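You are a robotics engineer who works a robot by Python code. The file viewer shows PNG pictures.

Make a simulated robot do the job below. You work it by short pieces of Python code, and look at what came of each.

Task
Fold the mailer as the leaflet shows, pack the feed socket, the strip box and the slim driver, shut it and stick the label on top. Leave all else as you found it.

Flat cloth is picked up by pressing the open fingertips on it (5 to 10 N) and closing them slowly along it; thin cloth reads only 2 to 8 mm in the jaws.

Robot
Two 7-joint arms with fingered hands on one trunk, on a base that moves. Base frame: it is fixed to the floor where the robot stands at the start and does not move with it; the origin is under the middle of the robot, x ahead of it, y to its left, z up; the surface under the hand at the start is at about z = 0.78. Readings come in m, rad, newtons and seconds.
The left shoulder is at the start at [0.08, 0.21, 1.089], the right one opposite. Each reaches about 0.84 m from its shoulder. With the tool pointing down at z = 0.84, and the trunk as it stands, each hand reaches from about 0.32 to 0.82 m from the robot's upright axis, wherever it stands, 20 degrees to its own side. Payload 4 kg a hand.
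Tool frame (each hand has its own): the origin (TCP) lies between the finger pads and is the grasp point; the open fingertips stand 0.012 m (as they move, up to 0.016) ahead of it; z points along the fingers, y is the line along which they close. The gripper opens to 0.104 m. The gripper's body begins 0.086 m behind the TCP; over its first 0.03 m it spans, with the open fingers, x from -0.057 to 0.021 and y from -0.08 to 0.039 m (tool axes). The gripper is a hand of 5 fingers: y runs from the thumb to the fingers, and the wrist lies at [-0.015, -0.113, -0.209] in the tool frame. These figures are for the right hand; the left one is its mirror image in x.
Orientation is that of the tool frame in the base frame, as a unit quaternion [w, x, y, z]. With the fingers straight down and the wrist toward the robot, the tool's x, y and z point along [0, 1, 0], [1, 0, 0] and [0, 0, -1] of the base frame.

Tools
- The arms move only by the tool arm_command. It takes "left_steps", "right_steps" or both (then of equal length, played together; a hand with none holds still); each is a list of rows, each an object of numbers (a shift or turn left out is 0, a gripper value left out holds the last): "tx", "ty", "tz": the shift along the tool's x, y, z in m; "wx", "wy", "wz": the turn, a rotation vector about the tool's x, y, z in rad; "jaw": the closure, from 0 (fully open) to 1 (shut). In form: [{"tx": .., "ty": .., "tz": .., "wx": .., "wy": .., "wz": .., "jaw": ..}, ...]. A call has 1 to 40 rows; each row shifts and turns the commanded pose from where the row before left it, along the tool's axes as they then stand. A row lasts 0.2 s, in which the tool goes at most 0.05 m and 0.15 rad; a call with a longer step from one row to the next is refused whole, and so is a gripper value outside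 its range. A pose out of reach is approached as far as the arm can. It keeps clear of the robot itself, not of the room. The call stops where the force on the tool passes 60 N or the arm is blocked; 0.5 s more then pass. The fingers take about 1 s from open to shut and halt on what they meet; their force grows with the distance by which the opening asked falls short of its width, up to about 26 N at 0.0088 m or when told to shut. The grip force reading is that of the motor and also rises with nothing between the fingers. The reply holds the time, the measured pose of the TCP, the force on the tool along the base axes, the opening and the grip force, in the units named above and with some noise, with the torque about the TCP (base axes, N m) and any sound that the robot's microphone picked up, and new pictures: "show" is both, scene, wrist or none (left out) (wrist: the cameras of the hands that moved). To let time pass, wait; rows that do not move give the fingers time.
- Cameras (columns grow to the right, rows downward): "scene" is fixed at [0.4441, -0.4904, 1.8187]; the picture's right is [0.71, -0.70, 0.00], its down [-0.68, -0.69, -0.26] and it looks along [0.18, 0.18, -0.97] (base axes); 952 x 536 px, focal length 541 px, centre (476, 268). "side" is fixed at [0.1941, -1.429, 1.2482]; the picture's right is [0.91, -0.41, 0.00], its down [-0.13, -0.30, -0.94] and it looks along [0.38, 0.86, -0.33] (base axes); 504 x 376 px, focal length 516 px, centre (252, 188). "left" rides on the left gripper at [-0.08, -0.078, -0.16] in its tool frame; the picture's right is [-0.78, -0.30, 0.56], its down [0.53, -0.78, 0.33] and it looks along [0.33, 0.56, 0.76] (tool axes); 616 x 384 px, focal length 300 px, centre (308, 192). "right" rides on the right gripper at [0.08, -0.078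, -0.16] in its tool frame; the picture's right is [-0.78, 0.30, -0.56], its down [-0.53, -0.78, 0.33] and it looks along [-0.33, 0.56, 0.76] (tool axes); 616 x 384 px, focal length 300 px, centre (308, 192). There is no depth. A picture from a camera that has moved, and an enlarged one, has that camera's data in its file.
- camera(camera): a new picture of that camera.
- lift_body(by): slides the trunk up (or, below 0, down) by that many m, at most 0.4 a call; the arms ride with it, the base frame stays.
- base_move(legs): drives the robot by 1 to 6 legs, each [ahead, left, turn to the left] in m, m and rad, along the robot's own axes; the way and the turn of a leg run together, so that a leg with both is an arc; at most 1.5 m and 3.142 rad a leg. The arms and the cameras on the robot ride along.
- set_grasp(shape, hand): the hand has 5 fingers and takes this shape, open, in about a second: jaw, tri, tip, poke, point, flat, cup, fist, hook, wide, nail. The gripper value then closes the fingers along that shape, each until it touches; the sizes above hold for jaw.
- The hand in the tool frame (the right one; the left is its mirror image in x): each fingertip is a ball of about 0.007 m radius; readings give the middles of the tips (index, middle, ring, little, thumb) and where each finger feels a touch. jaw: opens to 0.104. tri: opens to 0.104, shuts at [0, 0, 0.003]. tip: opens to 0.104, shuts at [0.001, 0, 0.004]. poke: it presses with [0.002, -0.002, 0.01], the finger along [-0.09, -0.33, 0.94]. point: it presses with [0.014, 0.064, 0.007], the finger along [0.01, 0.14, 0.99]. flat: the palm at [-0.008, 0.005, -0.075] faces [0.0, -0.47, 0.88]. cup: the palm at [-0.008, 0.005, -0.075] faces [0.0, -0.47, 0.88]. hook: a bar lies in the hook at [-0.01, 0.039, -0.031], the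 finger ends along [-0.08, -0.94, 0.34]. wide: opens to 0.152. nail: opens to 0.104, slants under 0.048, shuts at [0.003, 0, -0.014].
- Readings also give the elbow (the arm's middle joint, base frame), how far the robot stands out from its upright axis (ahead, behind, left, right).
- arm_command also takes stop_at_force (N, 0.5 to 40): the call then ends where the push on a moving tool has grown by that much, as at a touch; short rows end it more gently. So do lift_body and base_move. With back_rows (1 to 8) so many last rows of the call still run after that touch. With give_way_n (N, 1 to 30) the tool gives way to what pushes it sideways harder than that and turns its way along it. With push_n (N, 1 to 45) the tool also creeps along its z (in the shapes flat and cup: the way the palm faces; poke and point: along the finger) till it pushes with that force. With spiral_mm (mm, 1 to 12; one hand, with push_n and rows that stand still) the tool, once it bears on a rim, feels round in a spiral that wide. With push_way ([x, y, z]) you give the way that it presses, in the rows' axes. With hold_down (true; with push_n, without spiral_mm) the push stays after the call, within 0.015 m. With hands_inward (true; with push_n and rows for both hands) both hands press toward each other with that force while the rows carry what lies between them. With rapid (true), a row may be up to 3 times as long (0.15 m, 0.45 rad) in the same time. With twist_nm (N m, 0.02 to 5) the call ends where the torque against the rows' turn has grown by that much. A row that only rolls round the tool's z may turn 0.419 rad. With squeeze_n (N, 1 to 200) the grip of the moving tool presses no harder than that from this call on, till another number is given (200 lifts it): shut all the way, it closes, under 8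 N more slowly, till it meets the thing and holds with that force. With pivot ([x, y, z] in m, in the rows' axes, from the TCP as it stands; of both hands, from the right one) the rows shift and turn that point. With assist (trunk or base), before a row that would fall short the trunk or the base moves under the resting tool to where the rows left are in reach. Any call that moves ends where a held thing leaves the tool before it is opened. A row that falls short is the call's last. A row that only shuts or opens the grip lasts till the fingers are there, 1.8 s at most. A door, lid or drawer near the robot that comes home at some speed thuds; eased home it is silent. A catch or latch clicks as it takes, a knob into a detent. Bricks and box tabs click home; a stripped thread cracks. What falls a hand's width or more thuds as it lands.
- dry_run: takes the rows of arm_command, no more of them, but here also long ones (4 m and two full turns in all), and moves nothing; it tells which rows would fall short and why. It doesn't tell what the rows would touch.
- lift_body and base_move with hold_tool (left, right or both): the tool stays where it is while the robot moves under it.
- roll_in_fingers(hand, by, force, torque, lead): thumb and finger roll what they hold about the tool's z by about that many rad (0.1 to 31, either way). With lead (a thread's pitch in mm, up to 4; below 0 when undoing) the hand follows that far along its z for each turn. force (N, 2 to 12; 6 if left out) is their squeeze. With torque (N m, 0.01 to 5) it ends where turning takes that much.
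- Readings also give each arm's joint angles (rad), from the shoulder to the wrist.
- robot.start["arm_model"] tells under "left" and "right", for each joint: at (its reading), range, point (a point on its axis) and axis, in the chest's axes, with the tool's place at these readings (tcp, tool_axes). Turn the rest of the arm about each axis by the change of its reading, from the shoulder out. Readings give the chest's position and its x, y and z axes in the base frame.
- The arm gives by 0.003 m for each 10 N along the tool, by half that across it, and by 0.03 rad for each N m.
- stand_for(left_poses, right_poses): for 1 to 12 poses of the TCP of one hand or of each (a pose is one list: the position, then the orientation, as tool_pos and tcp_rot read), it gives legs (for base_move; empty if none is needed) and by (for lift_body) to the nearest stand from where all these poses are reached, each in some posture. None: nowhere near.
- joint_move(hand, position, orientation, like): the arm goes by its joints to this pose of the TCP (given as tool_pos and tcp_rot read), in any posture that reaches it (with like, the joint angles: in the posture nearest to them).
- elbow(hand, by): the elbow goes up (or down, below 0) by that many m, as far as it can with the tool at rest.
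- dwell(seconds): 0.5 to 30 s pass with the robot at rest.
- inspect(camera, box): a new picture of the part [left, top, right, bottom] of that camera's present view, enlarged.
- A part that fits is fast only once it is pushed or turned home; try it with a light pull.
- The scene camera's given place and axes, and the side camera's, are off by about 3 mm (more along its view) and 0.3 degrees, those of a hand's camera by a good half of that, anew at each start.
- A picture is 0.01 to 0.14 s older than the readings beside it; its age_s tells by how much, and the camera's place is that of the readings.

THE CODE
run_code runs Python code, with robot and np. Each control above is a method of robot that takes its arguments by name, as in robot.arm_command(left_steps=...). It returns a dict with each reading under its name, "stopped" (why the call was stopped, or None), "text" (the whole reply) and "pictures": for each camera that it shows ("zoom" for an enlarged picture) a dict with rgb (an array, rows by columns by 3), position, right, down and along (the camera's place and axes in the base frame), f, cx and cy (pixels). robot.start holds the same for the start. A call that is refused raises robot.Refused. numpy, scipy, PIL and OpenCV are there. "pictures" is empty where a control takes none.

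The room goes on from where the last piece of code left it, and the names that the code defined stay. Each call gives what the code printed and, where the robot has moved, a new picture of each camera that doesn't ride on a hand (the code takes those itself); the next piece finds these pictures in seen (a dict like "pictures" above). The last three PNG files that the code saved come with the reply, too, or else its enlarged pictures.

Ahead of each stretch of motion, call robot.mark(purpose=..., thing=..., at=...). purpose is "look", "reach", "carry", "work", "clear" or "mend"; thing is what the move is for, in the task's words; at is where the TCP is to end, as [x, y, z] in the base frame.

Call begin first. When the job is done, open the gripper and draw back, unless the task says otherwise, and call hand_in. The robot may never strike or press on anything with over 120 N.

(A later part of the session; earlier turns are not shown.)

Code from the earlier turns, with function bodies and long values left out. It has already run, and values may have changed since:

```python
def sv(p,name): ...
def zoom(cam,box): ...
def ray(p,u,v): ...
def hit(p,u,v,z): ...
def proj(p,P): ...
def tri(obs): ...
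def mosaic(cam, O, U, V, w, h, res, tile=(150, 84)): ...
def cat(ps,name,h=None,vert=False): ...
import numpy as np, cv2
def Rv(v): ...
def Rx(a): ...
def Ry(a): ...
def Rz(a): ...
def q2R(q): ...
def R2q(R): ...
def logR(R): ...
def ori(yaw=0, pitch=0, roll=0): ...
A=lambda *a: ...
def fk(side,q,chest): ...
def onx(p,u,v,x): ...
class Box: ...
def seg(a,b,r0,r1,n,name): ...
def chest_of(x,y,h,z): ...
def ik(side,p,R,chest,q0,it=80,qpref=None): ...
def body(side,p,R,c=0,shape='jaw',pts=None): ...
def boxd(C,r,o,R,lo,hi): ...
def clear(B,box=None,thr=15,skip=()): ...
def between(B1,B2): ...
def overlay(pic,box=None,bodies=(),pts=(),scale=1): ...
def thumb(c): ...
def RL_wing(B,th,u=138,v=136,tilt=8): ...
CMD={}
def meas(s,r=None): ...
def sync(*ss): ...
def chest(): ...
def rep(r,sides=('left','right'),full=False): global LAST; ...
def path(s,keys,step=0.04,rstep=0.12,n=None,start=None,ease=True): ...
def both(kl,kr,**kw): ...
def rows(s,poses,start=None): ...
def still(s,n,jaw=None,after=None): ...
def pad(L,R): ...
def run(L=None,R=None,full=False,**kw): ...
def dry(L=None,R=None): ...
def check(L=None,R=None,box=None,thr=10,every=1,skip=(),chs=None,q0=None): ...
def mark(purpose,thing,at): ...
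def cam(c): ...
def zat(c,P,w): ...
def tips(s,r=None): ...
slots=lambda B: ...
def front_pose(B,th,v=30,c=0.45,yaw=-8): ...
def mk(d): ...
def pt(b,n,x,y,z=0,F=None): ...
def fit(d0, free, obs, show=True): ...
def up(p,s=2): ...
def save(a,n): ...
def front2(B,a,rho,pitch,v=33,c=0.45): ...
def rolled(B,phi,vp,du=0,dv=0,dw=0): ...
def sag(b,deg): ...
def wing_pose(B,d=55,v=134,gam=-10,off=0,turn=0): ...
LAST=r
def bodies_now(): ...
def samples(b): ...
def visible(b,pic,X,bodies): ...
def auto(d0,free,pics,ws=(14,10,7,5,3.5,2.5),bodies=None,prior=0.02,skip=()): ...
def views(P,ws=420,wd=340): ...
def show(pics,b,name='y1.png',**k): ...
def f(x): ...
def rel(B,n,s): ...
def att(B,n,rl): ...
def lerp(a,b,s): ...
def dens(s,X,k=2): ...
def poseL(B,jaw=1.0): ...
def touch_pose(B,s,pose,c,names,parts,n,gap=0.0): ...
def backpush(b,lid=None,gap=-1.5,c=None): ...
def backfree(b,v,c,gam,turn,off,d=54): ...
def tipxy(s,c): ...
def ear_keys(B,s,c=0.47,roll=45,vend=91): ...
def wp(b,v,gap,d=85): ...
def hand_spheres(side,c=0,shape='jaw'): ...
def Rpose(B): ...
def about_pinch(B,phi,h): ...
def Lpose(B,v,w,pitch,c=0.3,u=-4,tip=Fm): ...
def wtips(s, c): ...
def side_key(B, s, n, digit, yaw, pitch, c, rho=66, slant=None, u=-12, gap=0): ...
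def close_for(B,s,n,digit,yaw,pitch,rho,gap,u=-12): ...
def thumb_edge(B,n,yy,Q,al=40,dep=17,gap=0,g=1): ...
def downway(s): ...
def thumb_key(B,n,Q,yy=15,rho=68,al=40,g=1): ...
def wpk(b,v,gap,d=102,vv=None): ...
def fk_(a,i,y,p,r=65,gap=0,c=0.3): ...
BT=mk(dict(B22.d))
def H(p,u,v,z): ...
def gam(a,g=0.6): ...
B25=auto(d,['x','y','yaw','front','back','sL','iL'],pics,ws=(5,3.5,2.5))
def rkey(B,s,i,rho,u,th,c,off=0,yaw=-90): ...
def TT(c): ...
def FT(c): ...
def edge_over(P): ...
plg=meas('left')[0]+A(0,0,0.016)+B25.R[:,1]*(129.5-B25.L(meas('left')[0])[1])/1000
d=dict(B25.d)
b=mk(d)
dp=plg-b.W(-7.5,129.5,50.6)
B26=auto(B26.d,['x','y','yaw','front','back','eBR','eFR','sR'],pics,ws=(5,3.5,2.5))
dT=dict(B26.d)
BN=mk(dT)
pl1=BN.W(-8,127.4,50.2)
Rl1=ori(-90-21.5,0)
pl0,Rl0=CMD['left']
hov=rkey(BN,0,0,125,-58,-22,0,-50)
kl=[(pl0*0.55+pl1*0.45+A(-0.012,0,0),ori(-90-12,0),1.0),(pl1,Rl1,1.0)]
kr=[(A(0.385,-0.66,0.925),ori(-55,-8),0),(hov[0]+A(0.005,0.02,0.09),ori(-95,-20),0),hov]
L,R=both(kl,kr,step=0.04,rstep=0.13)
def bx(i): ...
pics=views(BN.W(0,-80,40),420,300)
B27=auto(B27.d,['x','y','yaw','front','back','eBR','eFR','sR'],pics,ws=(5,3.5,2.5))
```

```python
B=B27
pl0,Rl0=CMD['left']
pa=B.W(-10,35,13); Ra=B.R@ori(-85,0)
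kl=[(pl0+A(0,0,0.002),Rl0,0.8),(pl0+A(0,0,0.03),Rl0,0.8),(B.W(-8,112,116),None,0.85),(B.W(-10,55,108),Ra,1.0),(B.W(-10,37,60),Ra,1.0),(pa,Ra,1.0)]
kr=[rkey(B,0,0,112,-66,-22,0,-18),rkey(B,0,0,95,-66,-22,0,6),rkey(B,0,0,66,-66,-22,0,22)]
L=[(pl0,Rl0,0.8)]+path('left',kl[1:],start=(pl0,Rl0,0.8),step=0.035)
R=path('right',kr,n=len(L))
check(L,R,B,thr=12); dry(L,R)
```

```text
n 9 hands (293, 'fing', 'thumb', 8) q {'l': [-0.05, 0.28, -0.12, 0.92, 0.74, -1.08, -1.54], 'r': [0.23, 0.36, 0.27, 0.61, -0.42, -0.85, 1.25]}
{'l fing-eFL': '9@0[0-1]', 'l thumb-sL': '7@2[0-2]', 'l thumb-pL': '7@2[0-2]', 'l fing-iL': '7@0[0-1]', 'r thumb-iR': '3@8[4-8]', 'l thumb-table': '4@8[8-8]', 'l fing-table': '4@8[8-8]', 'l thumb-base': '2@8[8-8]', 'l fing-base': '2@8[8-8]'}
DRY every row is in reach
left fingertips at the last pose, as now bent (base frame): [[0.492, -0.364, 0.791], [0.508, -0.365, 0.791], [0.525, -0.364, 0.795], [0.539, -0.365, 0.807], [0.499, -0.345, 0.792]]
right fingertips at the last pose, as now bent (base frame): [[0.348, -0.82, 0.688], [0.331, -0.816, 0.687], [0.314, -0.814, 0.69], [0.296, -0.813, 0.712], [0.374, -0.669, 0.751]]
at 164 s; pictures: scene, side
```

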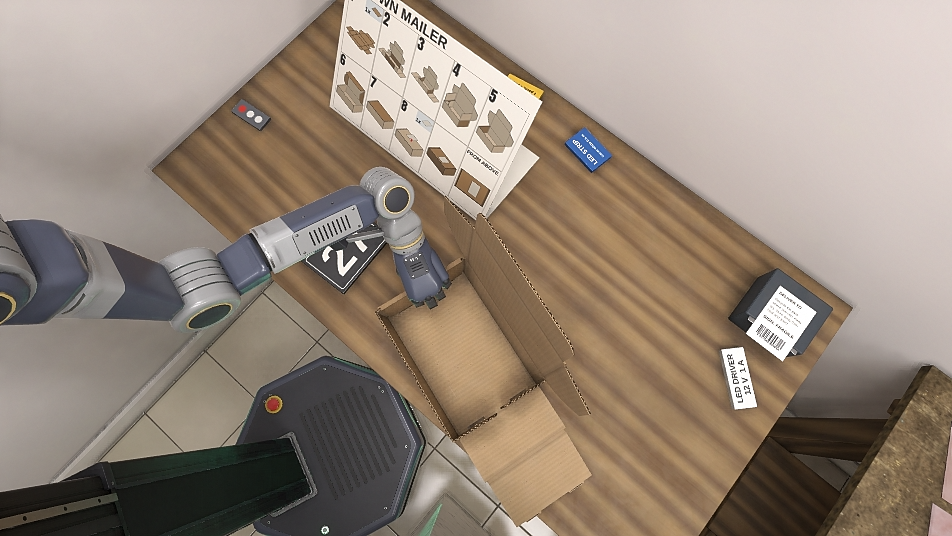

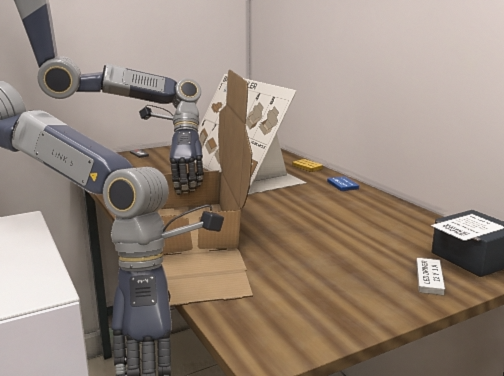

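```python
kl=[(pl0+A(0,0,0.03),Rl0,0.8),(B.W(-8,122,105),None,0.8),(B.W(-8,100,122),None,0.9),(B.W(-10,55,112),Ra,1.0),(B.W(-10,37,60),Ra,1.0),(pa,Ra,1.0)]
L=[(pl0,Rl0,0.8)]+path('left',kl,start=(pl0,Rl0,0.8),step=0.028)
R=path('right',kr,n=len(L))
mark('reach','mailer: right side panel, base held down',R[-1][0])
r=run(L,R)
if not r['stopped']:
    mark('work','mailer: hold the base down',pa)
    r=run(still('left',4),None,push_n=18,hold_down=True)
pics=views(B.W(0,-150,40),420,300)
B28=auto(B27.d,['x','y','yaw'],pics,ws=(7,5,3.5,2.5))
show(pics,B28,bodies=bodies_now())
```

```text
t 167.2 stopped None ["left joints allow a turn about the tool's z of: [1.047, -0.873]", "right joints allow a turn about the tool's z of: [0.524, -0.698]"]
  l [ 0.4966 -0.3557  0.7943] dev [-1.6  1.  -1.2] [-0.  -0.2 -0. ] F [-0.8, 0.4, 0.7] w 0.0001 g 14.4 el [ 0.26 -0.12  1.1 ] {}
  r [ 0.3593 -0.7392  0.7069] dev [ 0.9 -0.9  0.5] [ 0.2 -0.5 -0.2] F [0.4, -0.2, -0.8] w 0.1518 g 0.1 el [ 0.16 -0.54  1.1 ] {}
t 168.2 stopped None ["left joints allow a turn about the tool's z of: [0.873, -0.873]"]
  l [ 0.4967 -0.3581  0.7956] dev [-1.5 -1.4  0.1] [-0.5  0.   0.1] F [-4.6, 1.1, 18.0] w 0.0001 g 15.7 el [ 0.27 -0.12  1.1 ] {'left_mean force': [-3.43, 1.11, 14.96]}
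  r [ 0.3579 -0.7376  0.706 ] dev [-0.5  0.7 -0.4] [ 0.1 -0.4 -0. ] F [-0.1, 0.6, 0.2] w 0.1518 g 0.0 el [ 0.16 -0.54  1.1 ] {'right_mean force': [-0.19, 0.22, -0.07]}
{'x': 0.5009, 'y': -0.3923, 'yaw': -12.2, 'front': 86.1, 'back': 85.9, 'eBL': 91.3, 'eFL': 94.0, 'eBR': 91.5, 'eFR': 88.4, 'sL': 90, 'z': 0, 'rol': 0, 'pitch': 0, 'iL': 179, 'wL': 0, 'sR': 0.0} inl 0.94 n 383
at 168 s; pictures: scene, side, y1.png
```

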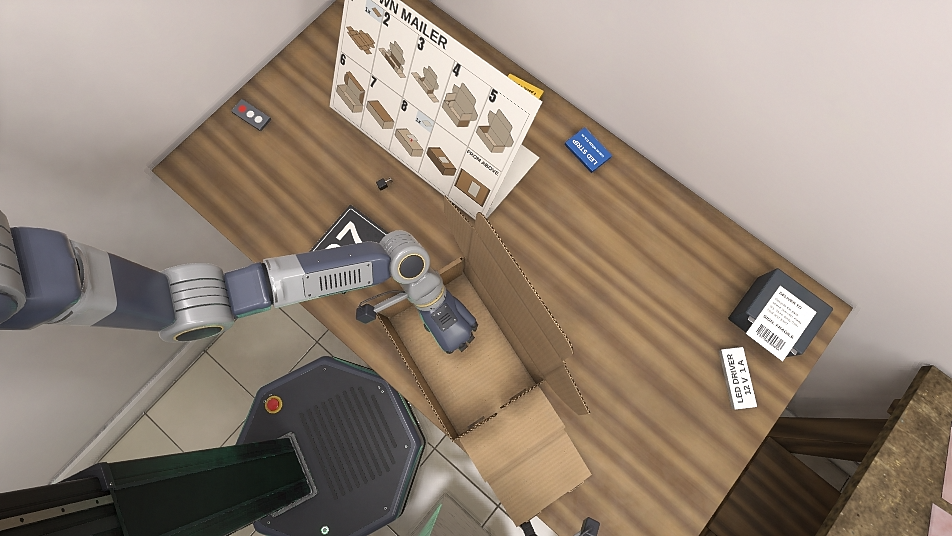

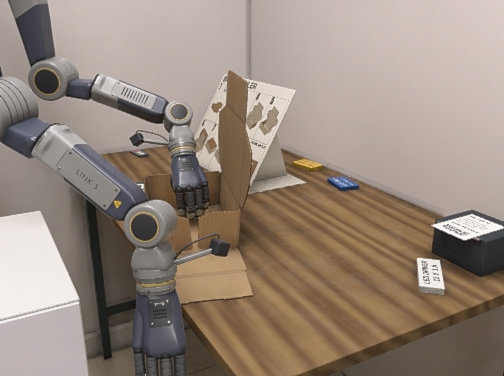

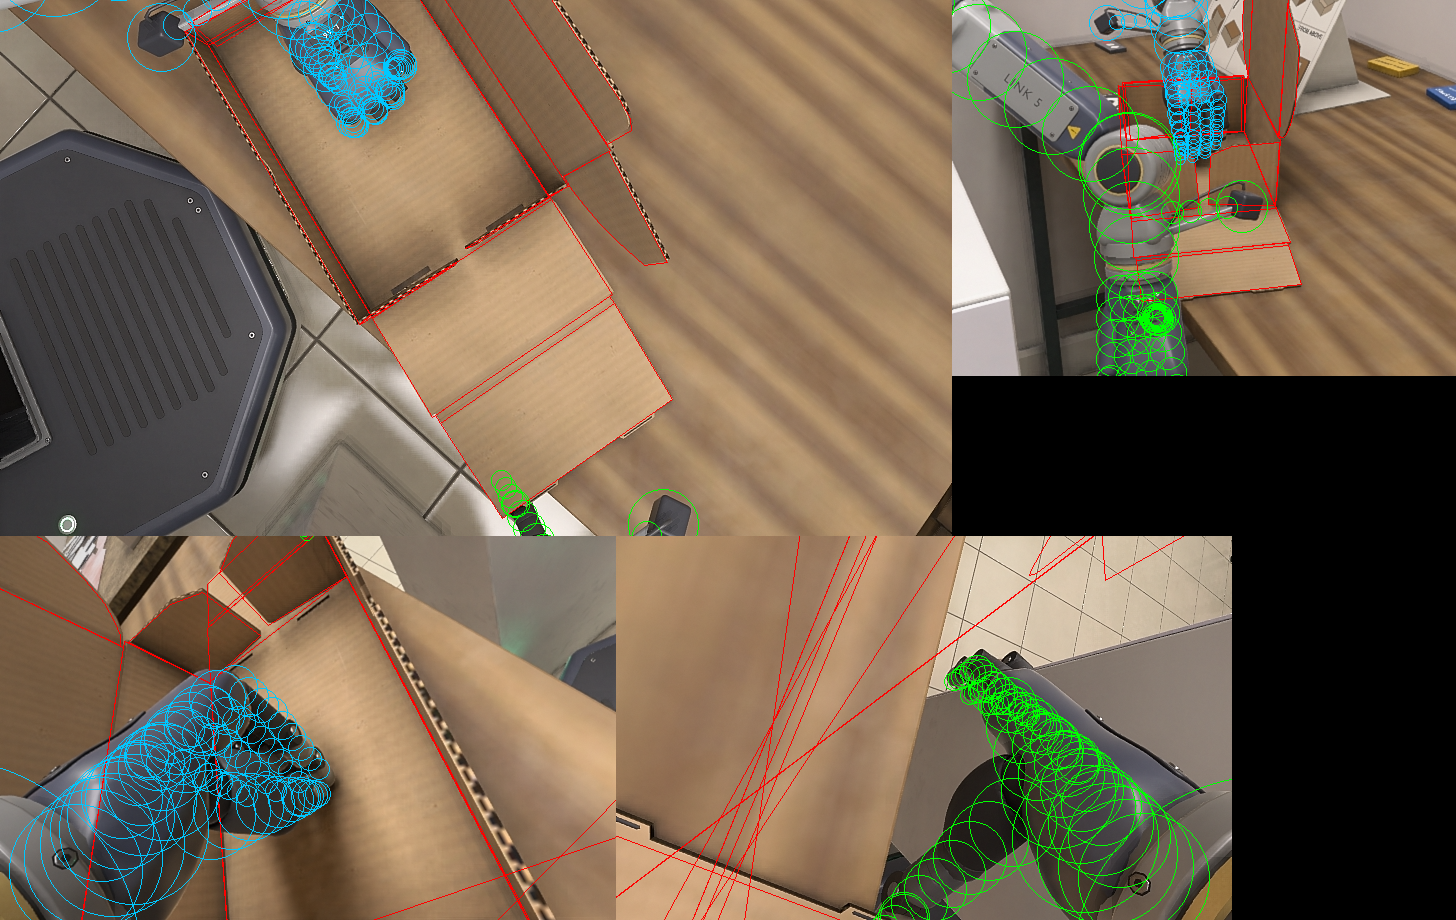

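```python
B=B28
K=[(4,3,65,-66,-22,15),(12,9,64,-66,-22,7),(26,15,62,-66,-22,1),(46,20,62,-63,-20,0),(68,22,62,-52,-16,0),(84,24,62,-42,-13,0),(91,38,62,-37,-9,0),(91,60,63,-35,-5,0),(91,82,64,-35,-2,0),(91,102,64,-35,0,0)]
kr=[rkey(B,s,i,rho,u,th,0,off) for s,i,rho,u,th,off in K]
R=path('right',kr,step=0.024)
KP=np.array([CMD['right'][0]]+[k[0] for k in kr]); KA=np.array([(0,0)]+[k[:2] for k in K],float)
def near(p,KP,KA):
    best=None
    for a in range(len(KP)-1):
        e=KP[a+1]-KP[a]; t=np.clip((p-KP[a])@e/(e@e+1e-12),0,1); dd=np.linalg.norm(KP[a]+t*e-p)
        if best is None or dd<best[0]: best=(dd,KA[a]+t*(KA[a+1]-KA[a]))
    return best[1]
def bx(i):
    s,ii=near(R[i][0],KP,KA); return B.w(sR=s,iR=ii)
check(None,R,bx,thr=15); dry(None,R)
```

```text
n 19 hands (45, 'fing', 'thumb', 18) q {'l': [-0.06, 0.29, -0.11, 0.9, 0.74, -1.08, -1.55], 'r': [-0.48, 0.33, -0.08, 1.07, -0.55, -1.69, 2.04]}
{'l thumb-table': '4@0[0-18]', 'l fing-table': '4@0[0-18]', 'l thumb-base': '2@0[0-18]', 'l fing-base': '2@0[0-18]', 'r thumb-iR': '-1@3[0-18]'}
DRY every row is in reach
right fingertips at the last pose, as now bent (base frame): [[0.424, -0.61, 0.871], [0.408, -0.606, 0.87], [0.391, -0.602, 0.874], [0.375, -0.594, 0.895], [0.454, -0.446, 0.872]]
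at 168 s; pictures: scene, side
```

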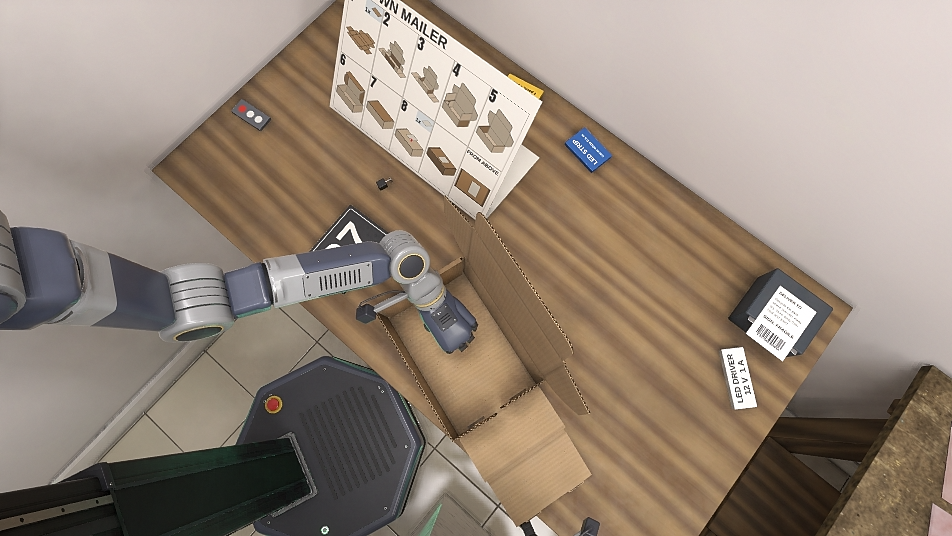

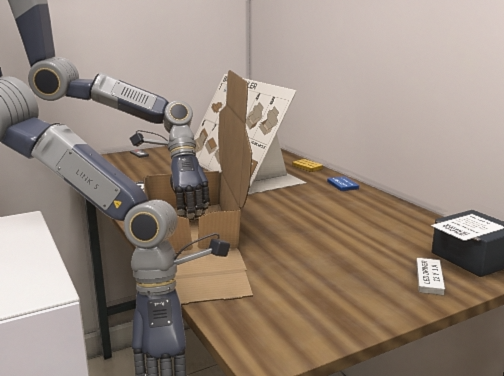

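```python
R=path('right',kr,step=0.021)
mark('work','mailer: raise right side wall and roll its inner panel over',R[-1][0])
r=run(None,R,full=True)
pics=views(B.W(0,-100,60),360,260)
B29=auto(dict(B28.d,sR=91,iR=100),['x','y','yaw','sR','iR'],pics,ws=(14,10,7,5,3.5,2.5))
show(pics,B29)
```

```text
t 172.9 stopped None ["right joints allow a turn about the tool's z of: [1.396, -4.712]"]
  l [ 0.4969 -0.3581  0.7956] dev [-1.3 -1.4  0.1] [-0.6  0.   0.1] F [-4.7, 0.1, 18.3] w 0.0001 g 15.0 el [ 0.27 -0.12  1.1 ] {'left_touch': [[-0.0058, 0.0026, 0.0086], None, None, None, None]}
    q [-0.056, 0.284, -0.108, 0.909, 0.749, -1.075, -1.555] tips [[-0.0057, 0.0015, 0.0039], [0.0107, 0.0018, 0.0021], [0.0277, 0.0032, -0.0003], [0.0434, 0.0054, -0.012], [0.0021, -0.002, 0.0006]] T [-0.06, 0.16, -0.01]
  r [ 0.4358 -0.5276  0.8592] dev [-0.2 -0.5  2.8] [ 0.3 -0.3 -0.1] F [-1.8, -1.3, 1.7] w 0.1518 g 0.1 el [ 0.16 -0.49  1.1 ] {'right_touch': [None, None, None, None, [0.0001, -0.0841, -0.0103]]}
    q [-0.452, 0.314, -0.122, 1.098, -0.531, -1.705, 2.049] tips [[0.0058, 0.083, -0.0141], [-0.0106, 0.0825, -0.0124], [-0.028, 0.0828, -0.0176], [-0.0457, 0.078, -0.0384], [-0.0003, -0.0845, -0.0172]] T [0.12, -0.06, 0.07]
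{'x': 0.5002, 'y': -0.3937, 'yaw': -12.3, 'front': 86.1, 'back': 85.9, 'eBL': 91.3, 'eFL': 94.0, 'eBR': 91.5, 'eFR': 88.4, 'sL': 90, 'z': 0, 'rol': 0, 'pitch': 0, 'iL': 179, 'wL': 0, 'sR': 93.9, 'iR': 92.6} inl 0.91 n 301
at 173 s; pictures: scene, side, y1.png
```

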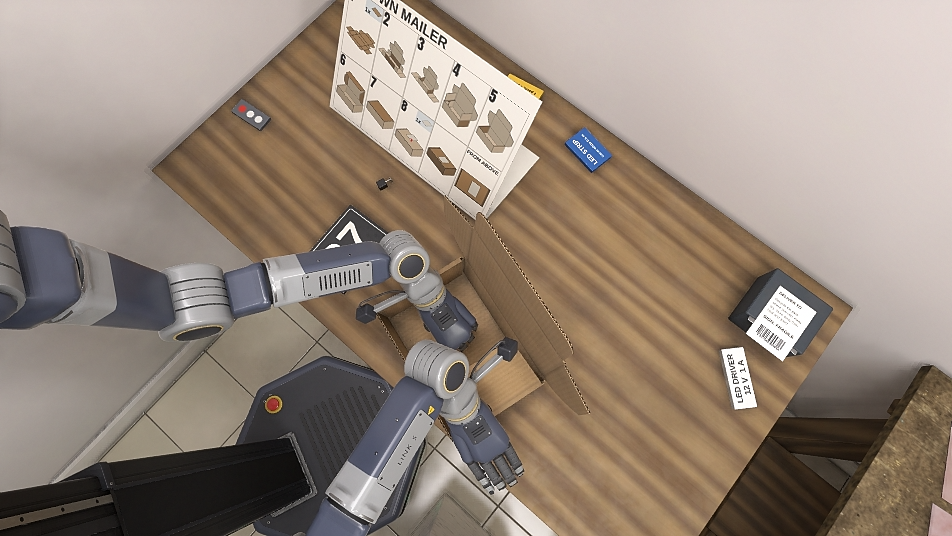

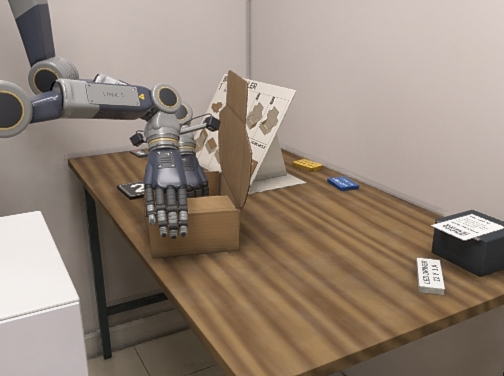

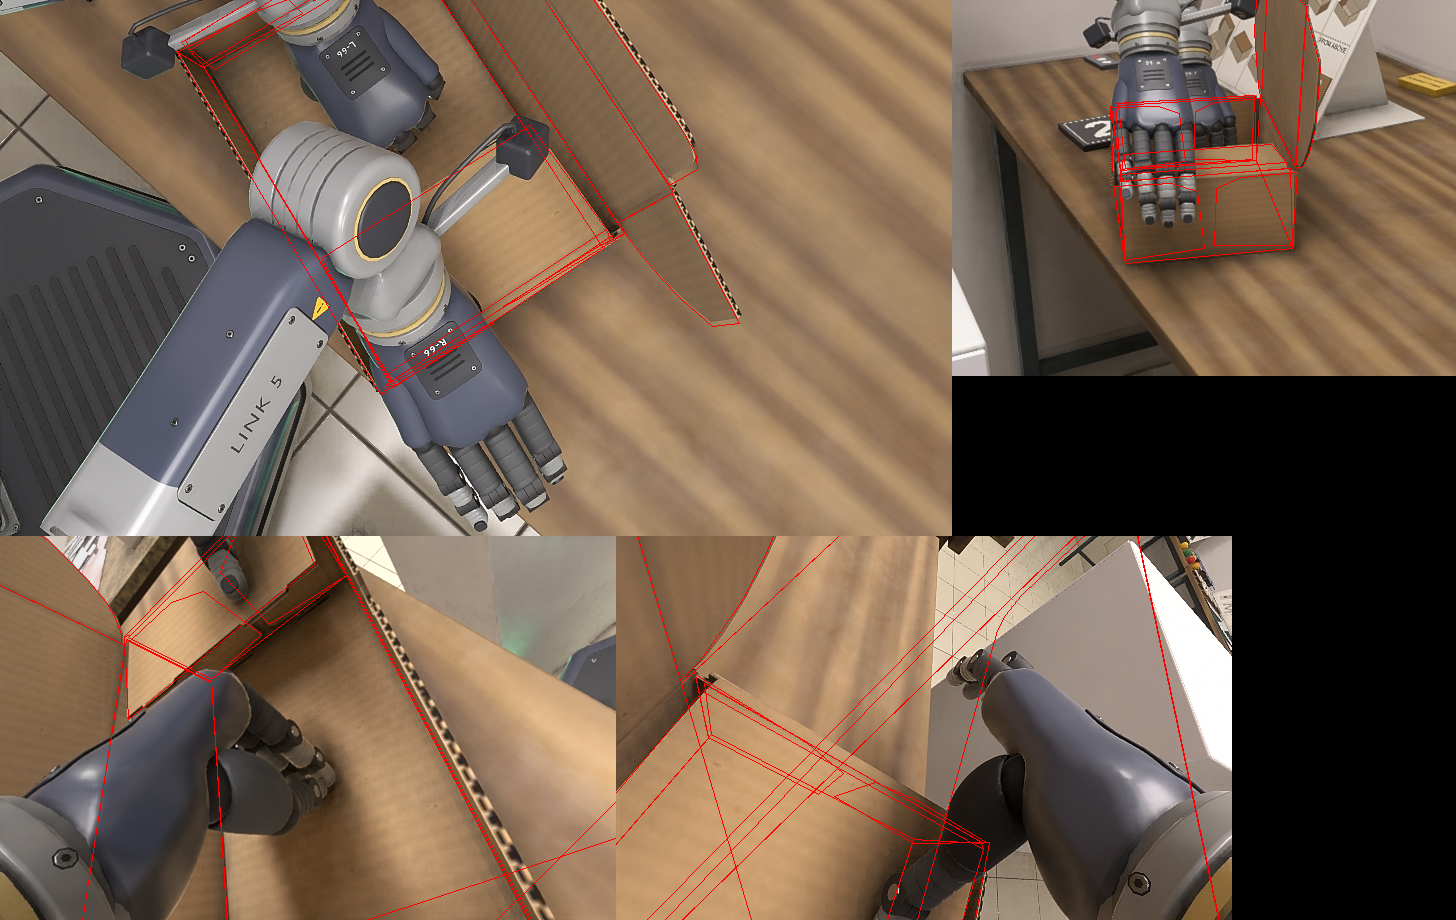

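```python
B=B29.w(sR=90)
p,Rm=meas('right'); tp=p+Rm@np.array(LAST['right_fingertips'][4]); Rf,o=B29.frames()['iR']; print('thumb in panel',((tp-o)@Rf*1000).round(1))
from scipy.optimize import brentq
def ckey(B,i,rho,u,th,gap,s=90.5):
    def f(c):
        p,R,_=rkey(B,s,i,rho,u,th,c); return -(B.L(p+R@FT(c))[1])-(133+2.5+7+gap)
    c=0 if f(0)<0 else (1 if f(1)>0 else brentq(f,0,1))
    return rkey(B,s,i,rho,u,th,c)
K=[(115,63,-33,1,50),(130,63,-31,2,24),(145,63,-30,3,8),(158,63,-30,3,1),(168,61,-30,0,-2),(178,56,-30,-6,-4)]
kr=[ckey(B,*k) for k in K]
for k,kk in zip(K,kr): print(k,B.L(kk[0]).round(1),round(kk[2],2))
R=[]; st=(*CMD['right'],0.0)
for k,n in zip(kr,(2,2,2,2,2,2)):
    R+=path('right',[k],n=n,start=st,ease=False); st=k
KP=np.array([CMD['right'][0]]+[k[0] for k in kr]); KA=np.array([(91,102)]+[(90,k[0]) for k in K],float)
R+=[(st[0]+A(0,0,0.001),st[1],1.0)]*2
check(None,R,bx,thr=8); dry(None,R)
```

```text
thumb in panel [ 60.9 -34.8  -8.1]
(115, 63, -33, 1, 50) [ -33.  -129.4   74.5] 0.26
(130, 63, -31, 2, 24) [ -31.  -119.5   62.1] 0.48
(145, 63, -30, 3, 8) [ -30.  -116.6   48.8] 0.65
(158, 63, -30, 3, 1) [ -30.  -118.8   39.1] 0.77
(168, 61, -30, 0, -2) [ -30.  -122.6   34.6] 0.86
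(178, 56, -30, -6, -4) [ -30.  -127.2   34.9] 0.94
n 14 hands (48, 'fing', 'thumb', 0) q {'l': [-0.06, 0.3, -0.11, 0.9, 0.74, -1.07, -1.55], 'r': [-0.49, 0.35, -0.04, 0.95, -0.47, -1.54, 2.07]}
{'l thumb-table': '4@0[0-13]', 'l fing-table': '4@0[0-13]', 'l thumb-base': '2@0[0-13]', 'l fing-base': '2@0[0-13]', 'r thumb-iR': '-5@12[0-13]', 'r fing-eFR': '-8@12[5-13]', 'r fing-sR': '-8@12[5-13]', 'r fing-pR': '0@7[5-10]', 'r thumb-pR': '2@12[11-13]', 'r fing-iR': '3@12[11-13]', 'r thumb-eFR': '5@12[12-13]', 'r thumb-sR': '6@12[12-13]'}
DRY every row is in reach
right fingertips at the last pose, as now bent (base frame): [[0.432, -0.595, 0.824], [0.415, -0.591, 0.823], [0.399, -0.588, 0.827], [0.382, -0.582, 0.848], [0.462, -0.431, 0.845]]
at 173 s; pictures: scene, side
```

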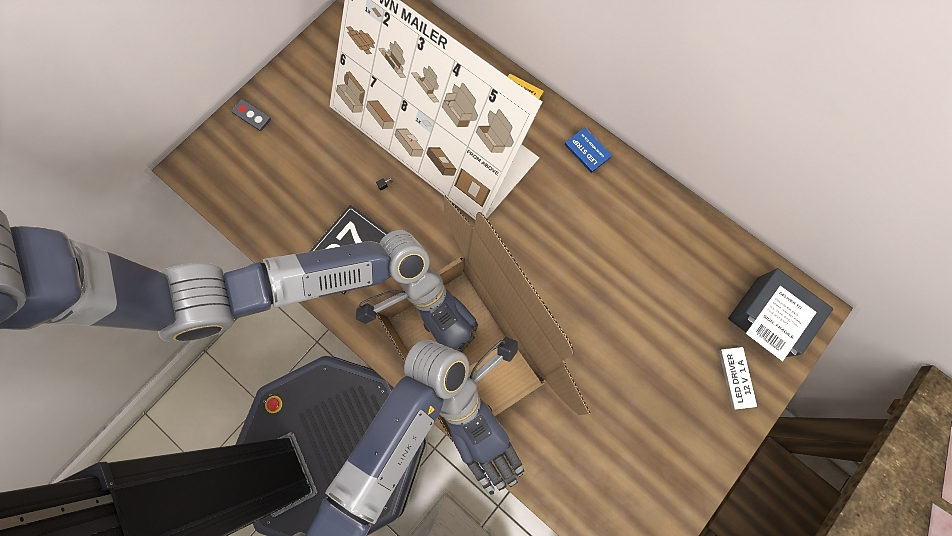

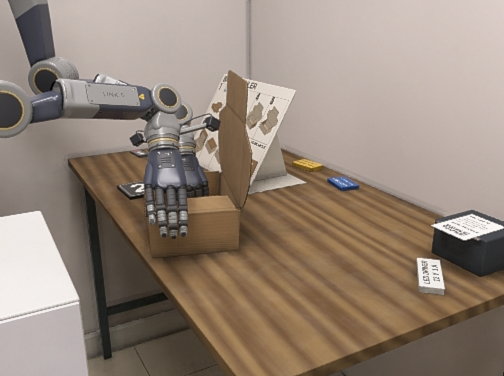

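```python
pe=st[0]+B.R@A(0,-0.0035,0.002); Re=B.R@ori(-90,-9)
R=R[:-2]+[(st[0]*0.5+pe*0.5,B.R@ori(-90,-7.5),1.0),(pe,Re,1.0),(pe,Re,1.0),(pe,Re,1.0)]
mark('work','mailer: right inner side panel into its slots',pe)
r=run(None,R,full=True,squeeze_n=200)
pics=views(B.W(0,-100,40),300,220)
B30=auto(dict(B29.d,sR=90,iR=176),['x','y','yaw','sR','iR'],pics,ws=(10,7,5,3.5,2.5))
show(pics,B30)
cat([zat('left',B.W(-20,-120,10),200)],'y2.png')
```

```text
t 176.6 stopped None ["right joints allow a turn about the tool's z of: [1.396, -4.538]"]
  l [ 0.497  -0.3582  0.7955] dev [-1.2 -1.5  0. ] [-0.6  0.   0.1] F [-4.5, -0.2, 18.8] w 0.0001 g 14.9 el [ 0.27 -0.12  1.1 ] {'left_mean force': [-4.3, 0.1, 18.43], 'left_touch': [[-0.006, 0.0036, 0.0077], None, None, None, None]}
    q [-0.058, 0.284, -0.108, 0.909, 0.749, -1.075, -1.555] tips [[-0.0057, 0.0015, 0.0039], [0.0107, 0.0018, 0.0021], [0.0277, 0.0032, -0.0003], [0.0434, 0.0054, -0.012], [0.0021, -0.002, 0.0006]] T [-0.12, 0.18, -0.02]
  r [ 0.4441 -0.5125  0.82  ] dev [1.1 2.5 0.6] [ 0.1 -0.2 -0.2] F [0.7, 3.7, -1.0] w 0.0344 g 10.7 el [ 0.16 -0.49  1.1 ] {'right_mean force': [0.37, 3.16, -0.68], 'right_touch': [None, None, None, None, [0.0009, -0.0221, 0.0037]]}
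    q [-0.431, 0.314, -0.08, 1.018, -0.419, -1.539, 2.042] tips [[0.0067, 0.0169, 0.0031], [-0.0109, 0.0217, 0.0033], [-0.0265, 0.018, -0.0005], [-0.0416, 0.0203, -0.0119], [0.0015, -0.0278, 0.0031]] T [-0.05, 0.02, 0.02]
{'x': 0.5018, 'y': -0.3936, 'yaw': -12.7, 'front': 86.1, 'back': 85.9, 'eBL': 91.3, 'eFL': 94.0, 'eBR': 91.5, 'eFR': 88.4, 'sL': 90, 'z': 0, 'rol': 0, 'pitch': 0, 'iL': 179, 'wL': 0, 'sR': 91.1, 'iR': 180.2} inl 0.84 n 270
at 177 s; pictures: scene, side, y1.png, y2.png
```

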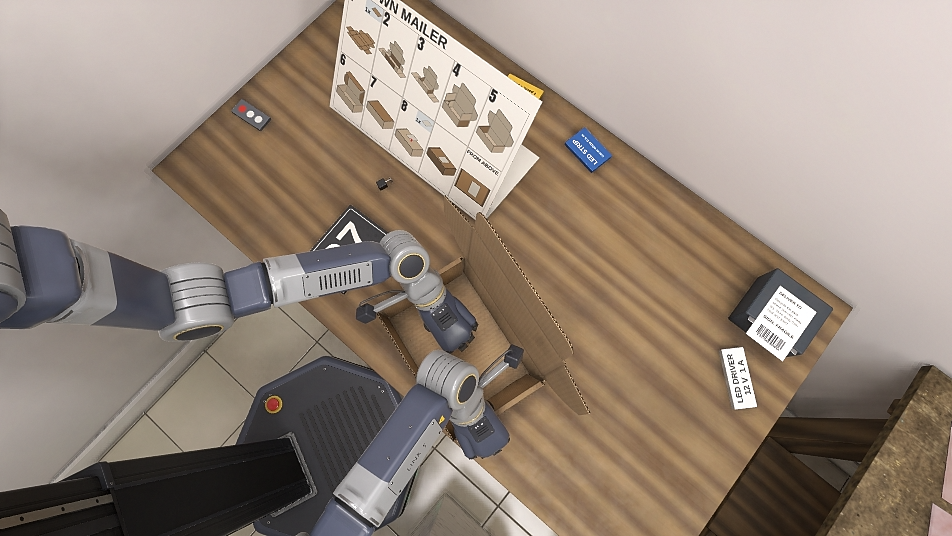

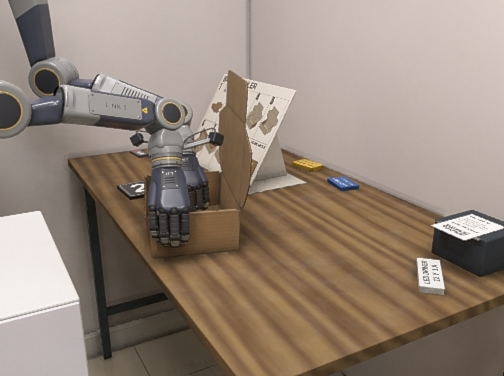

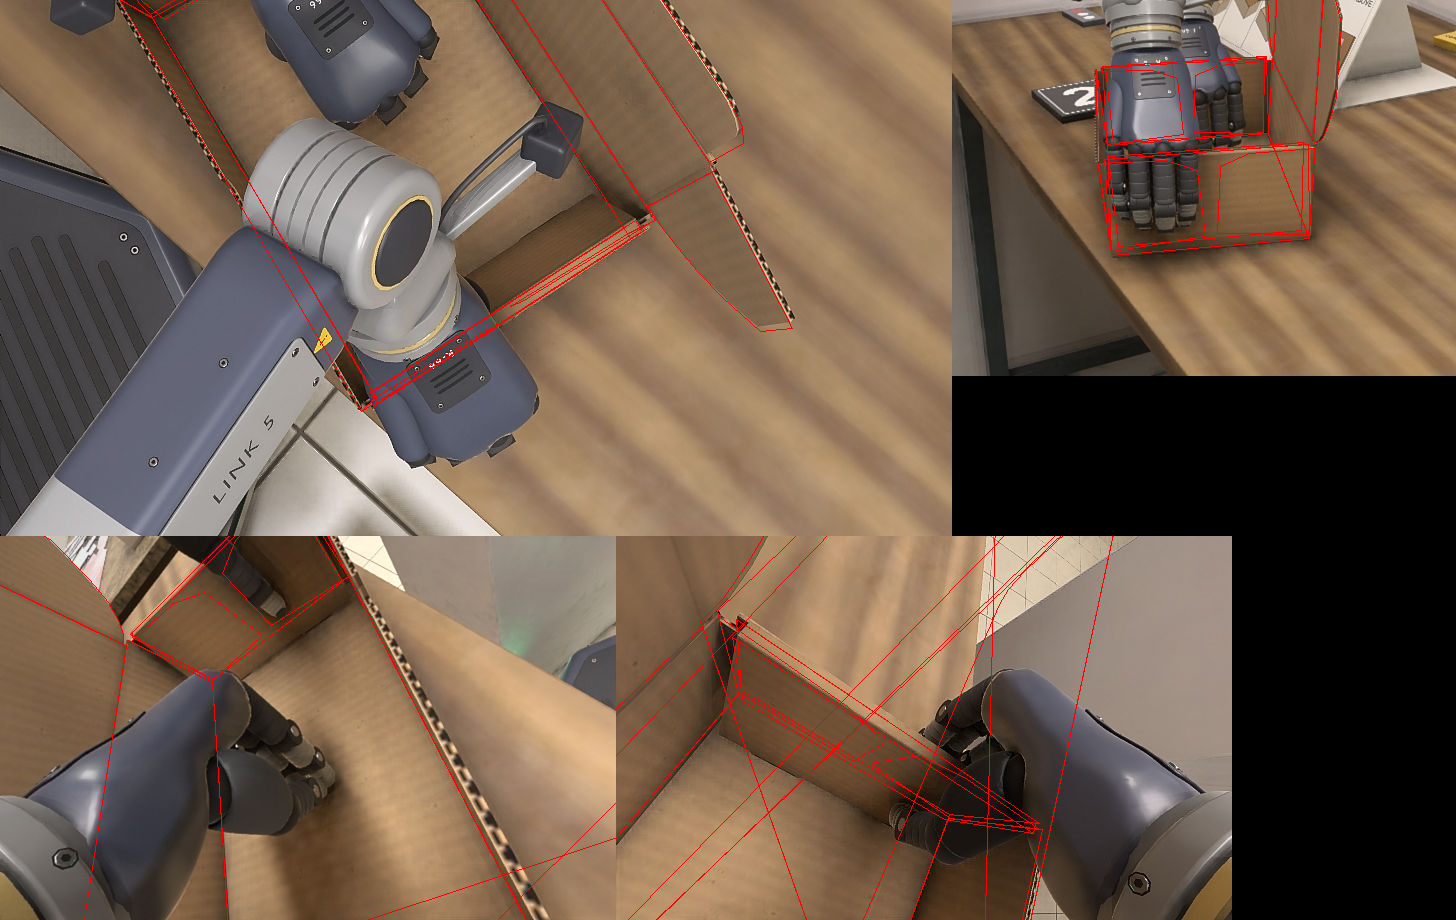

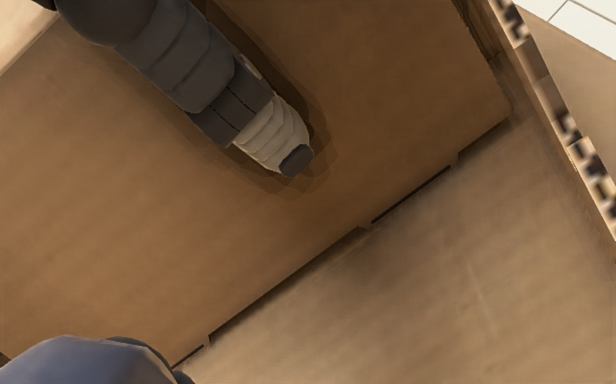

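```python
rc=robot.camera(camera='right'); print(rc['text'])
print(r['text'])
cat([up(rc['pictures']['right'],2)],'y1.png')
cat([zat('side',B.W(-40,-135,50),90)],'y2.png')
```

```text
taken
clock: 176.6
left_tool_pos: [0.497, -0.3582, 0.7955]
left_tcp_rot: [0.005, 0.998, -0.062, 0.0]
left_wrist_force: [-4.5, -0.2, 18.8]
left_mean force: [-4.3, 0.1, 18.43]
left_still pressing with: 18
left_wrist_torque: [-0.12, 0.18, -0.02]
left_gripper_width: 0.0001
left_gripper_force: 14.9
left_shape: wide
left_fingertips: [[-0.0057, 0.0015, 0.0039], [0.0107, 0.0018, 0.0021], [0.0277, 0.0032, -0.0003], [0.0434, 0.0054, -0.012], [0.0021, -0.002, 0.0006]]
left_touch: [[-0.006, 0.0036, 0.0077], -, -, -, -]
left_joint angles: [-0.058, 0.284, -0.108, 0.909, 0.749, -1.075, -1.555]
left_elbow: [0.2699, -0.1184, 1.0951]
right_tool_pos: [0.4441, -0.5125, 0.82]
right_tcp_rot: [-0.079, 0.991, -0.108, 0.01]
right_wrist_force: [0.7, 3.7, -1.0]
right_mean force: [0.37, 3.16, -0.68]
right_wrist_torque: [-0.05, 0.02, 0.02]
right_gripper_width: 0.0344
right_gripper_force: 10.7
right_shape: wide
right_fingertips: [[0.0067, 0.0169, 0.0031], [-0.0109, 0.0217, 0.0033], [-0.0265, 0.018, -0.0005], [-0.0416, 0.0203, -0.0119], [0.0015, -0.0278, 0.0031]]
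right_touch: [-, -, -, -, [0.0009, -0.0221, 0.0037]]
right_joint angles: [-0.431, 0.314, -0.08, 1.018, -0.419, -1.539, 2.042]
right_elbow: [0.155, -0.4884, 1.0982]
right joints allow a turn about the tool's z of: [1.396, -4.538]
trunk travel left (down, up): [-0.763, 0.077]
robot x, y, heading: [0.0709, -0.2753, -0.306]
stands out: [0.499, 0.27, 0.279, 0.295]
chest position: [0.0687, -0.2717, 1.3892]
chest axes: [[0.953, -0.3031, 0.0001], [0.3031, 0.953, -0.0003], [0.0, 0.0003, 1.0]]
at 177 s; pictures: y1.png, y2.png
```

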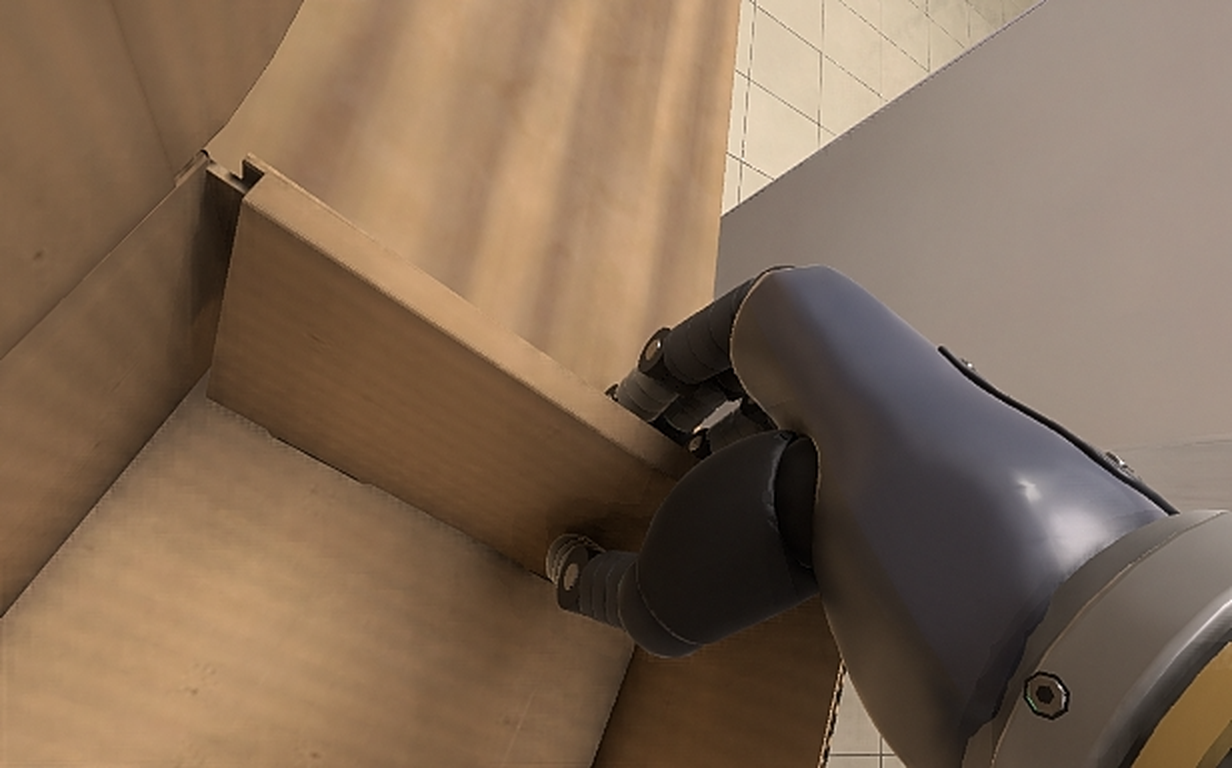

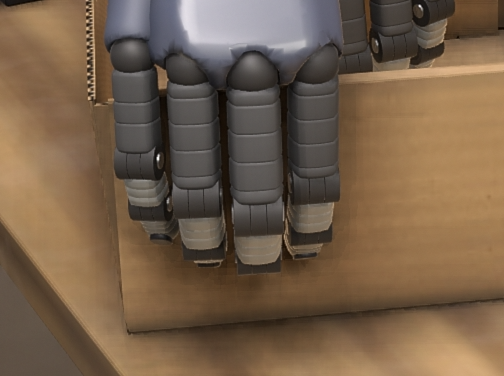

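```python
mark('work','mailer: right inner side panel into its slots',pe)
r=robot.arm_command(right_steps=[{'jaw':1.0},{'jaw':1.0},{'jaw':1.0}],squeeze_n=26); rep(r,full=True)
cat([zat('left',B.W(-20,-120,10),200),zat('right',B.W(30,-120,10),200)],'y2.png')
```

```text
t 178.0 stopped None ["right joints allow a turn about the tool's z of: [1.396, -4.538]"]
  l [ 0.4971 -0.3581  0.7956] dev [-1.1 -1.4  0.1] [-0.6  0.   0.1] F [-3.8, 0.0, 17.7] w 0.0001 g 15.1 el [ 0.27 -0.12  1.1 ] {'left_mean force': [-4.49, -0.22, 17.8], 'left_touch': [[-0.0059, 0.0027, 0.0079], None, None, None, None]}
    q [-0.058, 0.284, -0.108, 0.909, 0.749, -1.073, -1.555] tips [[-0.0059, 0.0029, 0.0042], [0.0107, 0.0018, 0.0021], [0.0277, 0.0032, -0.0003], [0.0434, 0.0054, -0.012], [0.0021, -0.002, 0.0006]] T [-0.08, 0.2, -0.01]
  r [ 0.444  -0.5126  0.8202] dev [1.  2.4 0.8] [ 0.1 -0.2  0.1] F [0.2, 3.9, 0.9] w 0.0145 g 22.3 el [ 0.15 -0.49  1.1 ] {'right_mean force': [0.28, 4.48, 0.14], 'right_touch': [[0.0061, 0.0049, 0.0037], [-0.011, 0.0053, 0.0041], [-0.0281, 0.0038, 0.0016], None, [-0.0001, -0.0168, 0.0036]]}
    q [-0.431, 0.312, -0.08, 1.021, -0.419, -1.541, 2.04] tips [[0.0061, 0.0082, 0.0025], [-0.011, 0.01, 0.0027], [-0.0283, 0.0098, 0.0003], [-0.042, 0.0091, -0.0115], [0.0005, -0.0221, 0.003]] T [-0.01, 0.03, 0.04]
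at 178 s; pictures: scene, side, y2.png
```

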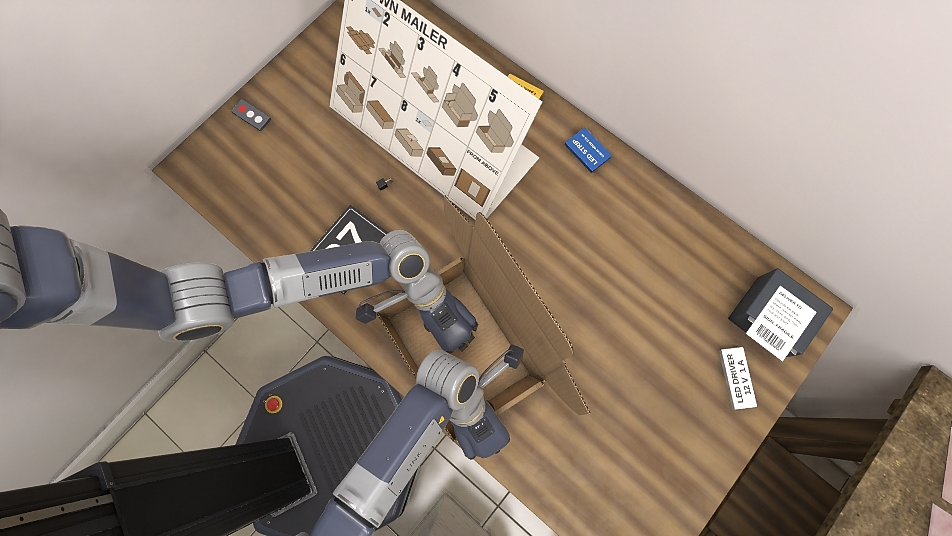

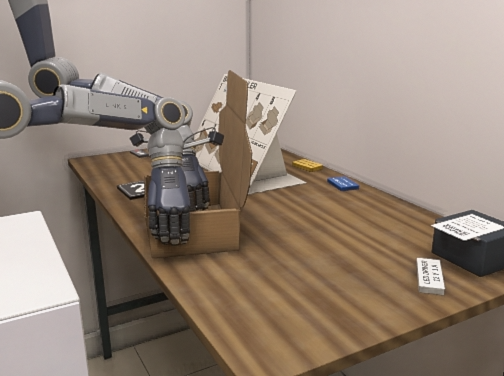

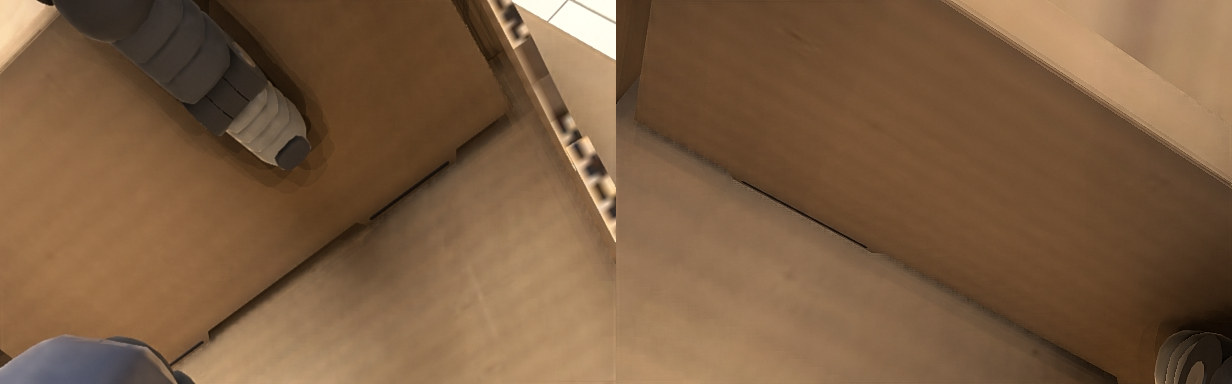

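```python
p,Rc=CMD['right']
pn=p+B.R@A(0,-0.003,0.003); Rn=B.R@ori(-90,-15)
R=path('right',[(pn,Rn,1.0)],n=3); R+=still('right',2,after=R)
rw=rows('right',R); rw[0]['jaw']=1.0
mark('work','mailer: right inner side panel into its slots',pn)
r=robot.arm_command(right_steps=rw,squeeze_n=200); CMD['right']=(pn,Rn); rep(r,full=True)
cat([zat('left',B.W(-20,-120,10),200),zat('right',B.W(30,-120,10),200)],'y2.png')
```

```text
t 179.8 stopped None ["right joints allow a turn about the tool's z of: [1.571, -4.363]"]
  l [ 0.4972 -0.3583  0.7955] dev [-1.  -1.6  0. ] [-0.6  0.   0.1] F [-4.1, 1.1, 18.2] w 0.0001 g 14.5 el [ 0.27 -0.12  1.1 ] {'left_mean force': [-4.22, 0.51, 18.27], 'left_touch': [[-0.0063, 0.0031, 0.0075], None, None, None, None]}
    q [-0.056, 0.283, -0.108, 0.911, 0.749, -1.075, -1.555] tips [[-0.0059, 0.0016, 0.004], [0.0107, 0.0018, 0.0021], [0.0277, 0.0032, -0.0003], [0.0434, 0.0054, -0.012], [0.0021, -0.002, 0.0006]] T [-0.06, 0.2, -0.02]
  r [ 0.4413 -0.5161  0.821 ] dev [-1.1  1.9 -1.4] [-0.3 -0.1  0.1] F [0.3, 1.6, -4.1] w 0.0057 g 25.5 el [ 0.14 -0.49  1.09] {'right_mean force': [1.55, 2.46, -4.91], 'right_touch': [[0.0058, 0.0005, 0.0041], [-0.0109, -0.0007, 0.004], [-0.0277, -0.0009, 0.0011], None, [0.0024, -0.0103, 0.0005]]}
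    q [-0.384, 0.269, -0.045, 1.1, -0.354, -1.501, 1.951] tips [[0.0061, 0.004, 0.0028], [-0.0107, 0.0042, 0.0031], [-0.0274, 0.0043, -0.0008], [-0.0426, 0.0044, -0.0114], [0.0016, -0.0154, 0.002]] T [-0.21, 0.02, 0.03]
at 180 s; pictures: scene, side, y2.png
```

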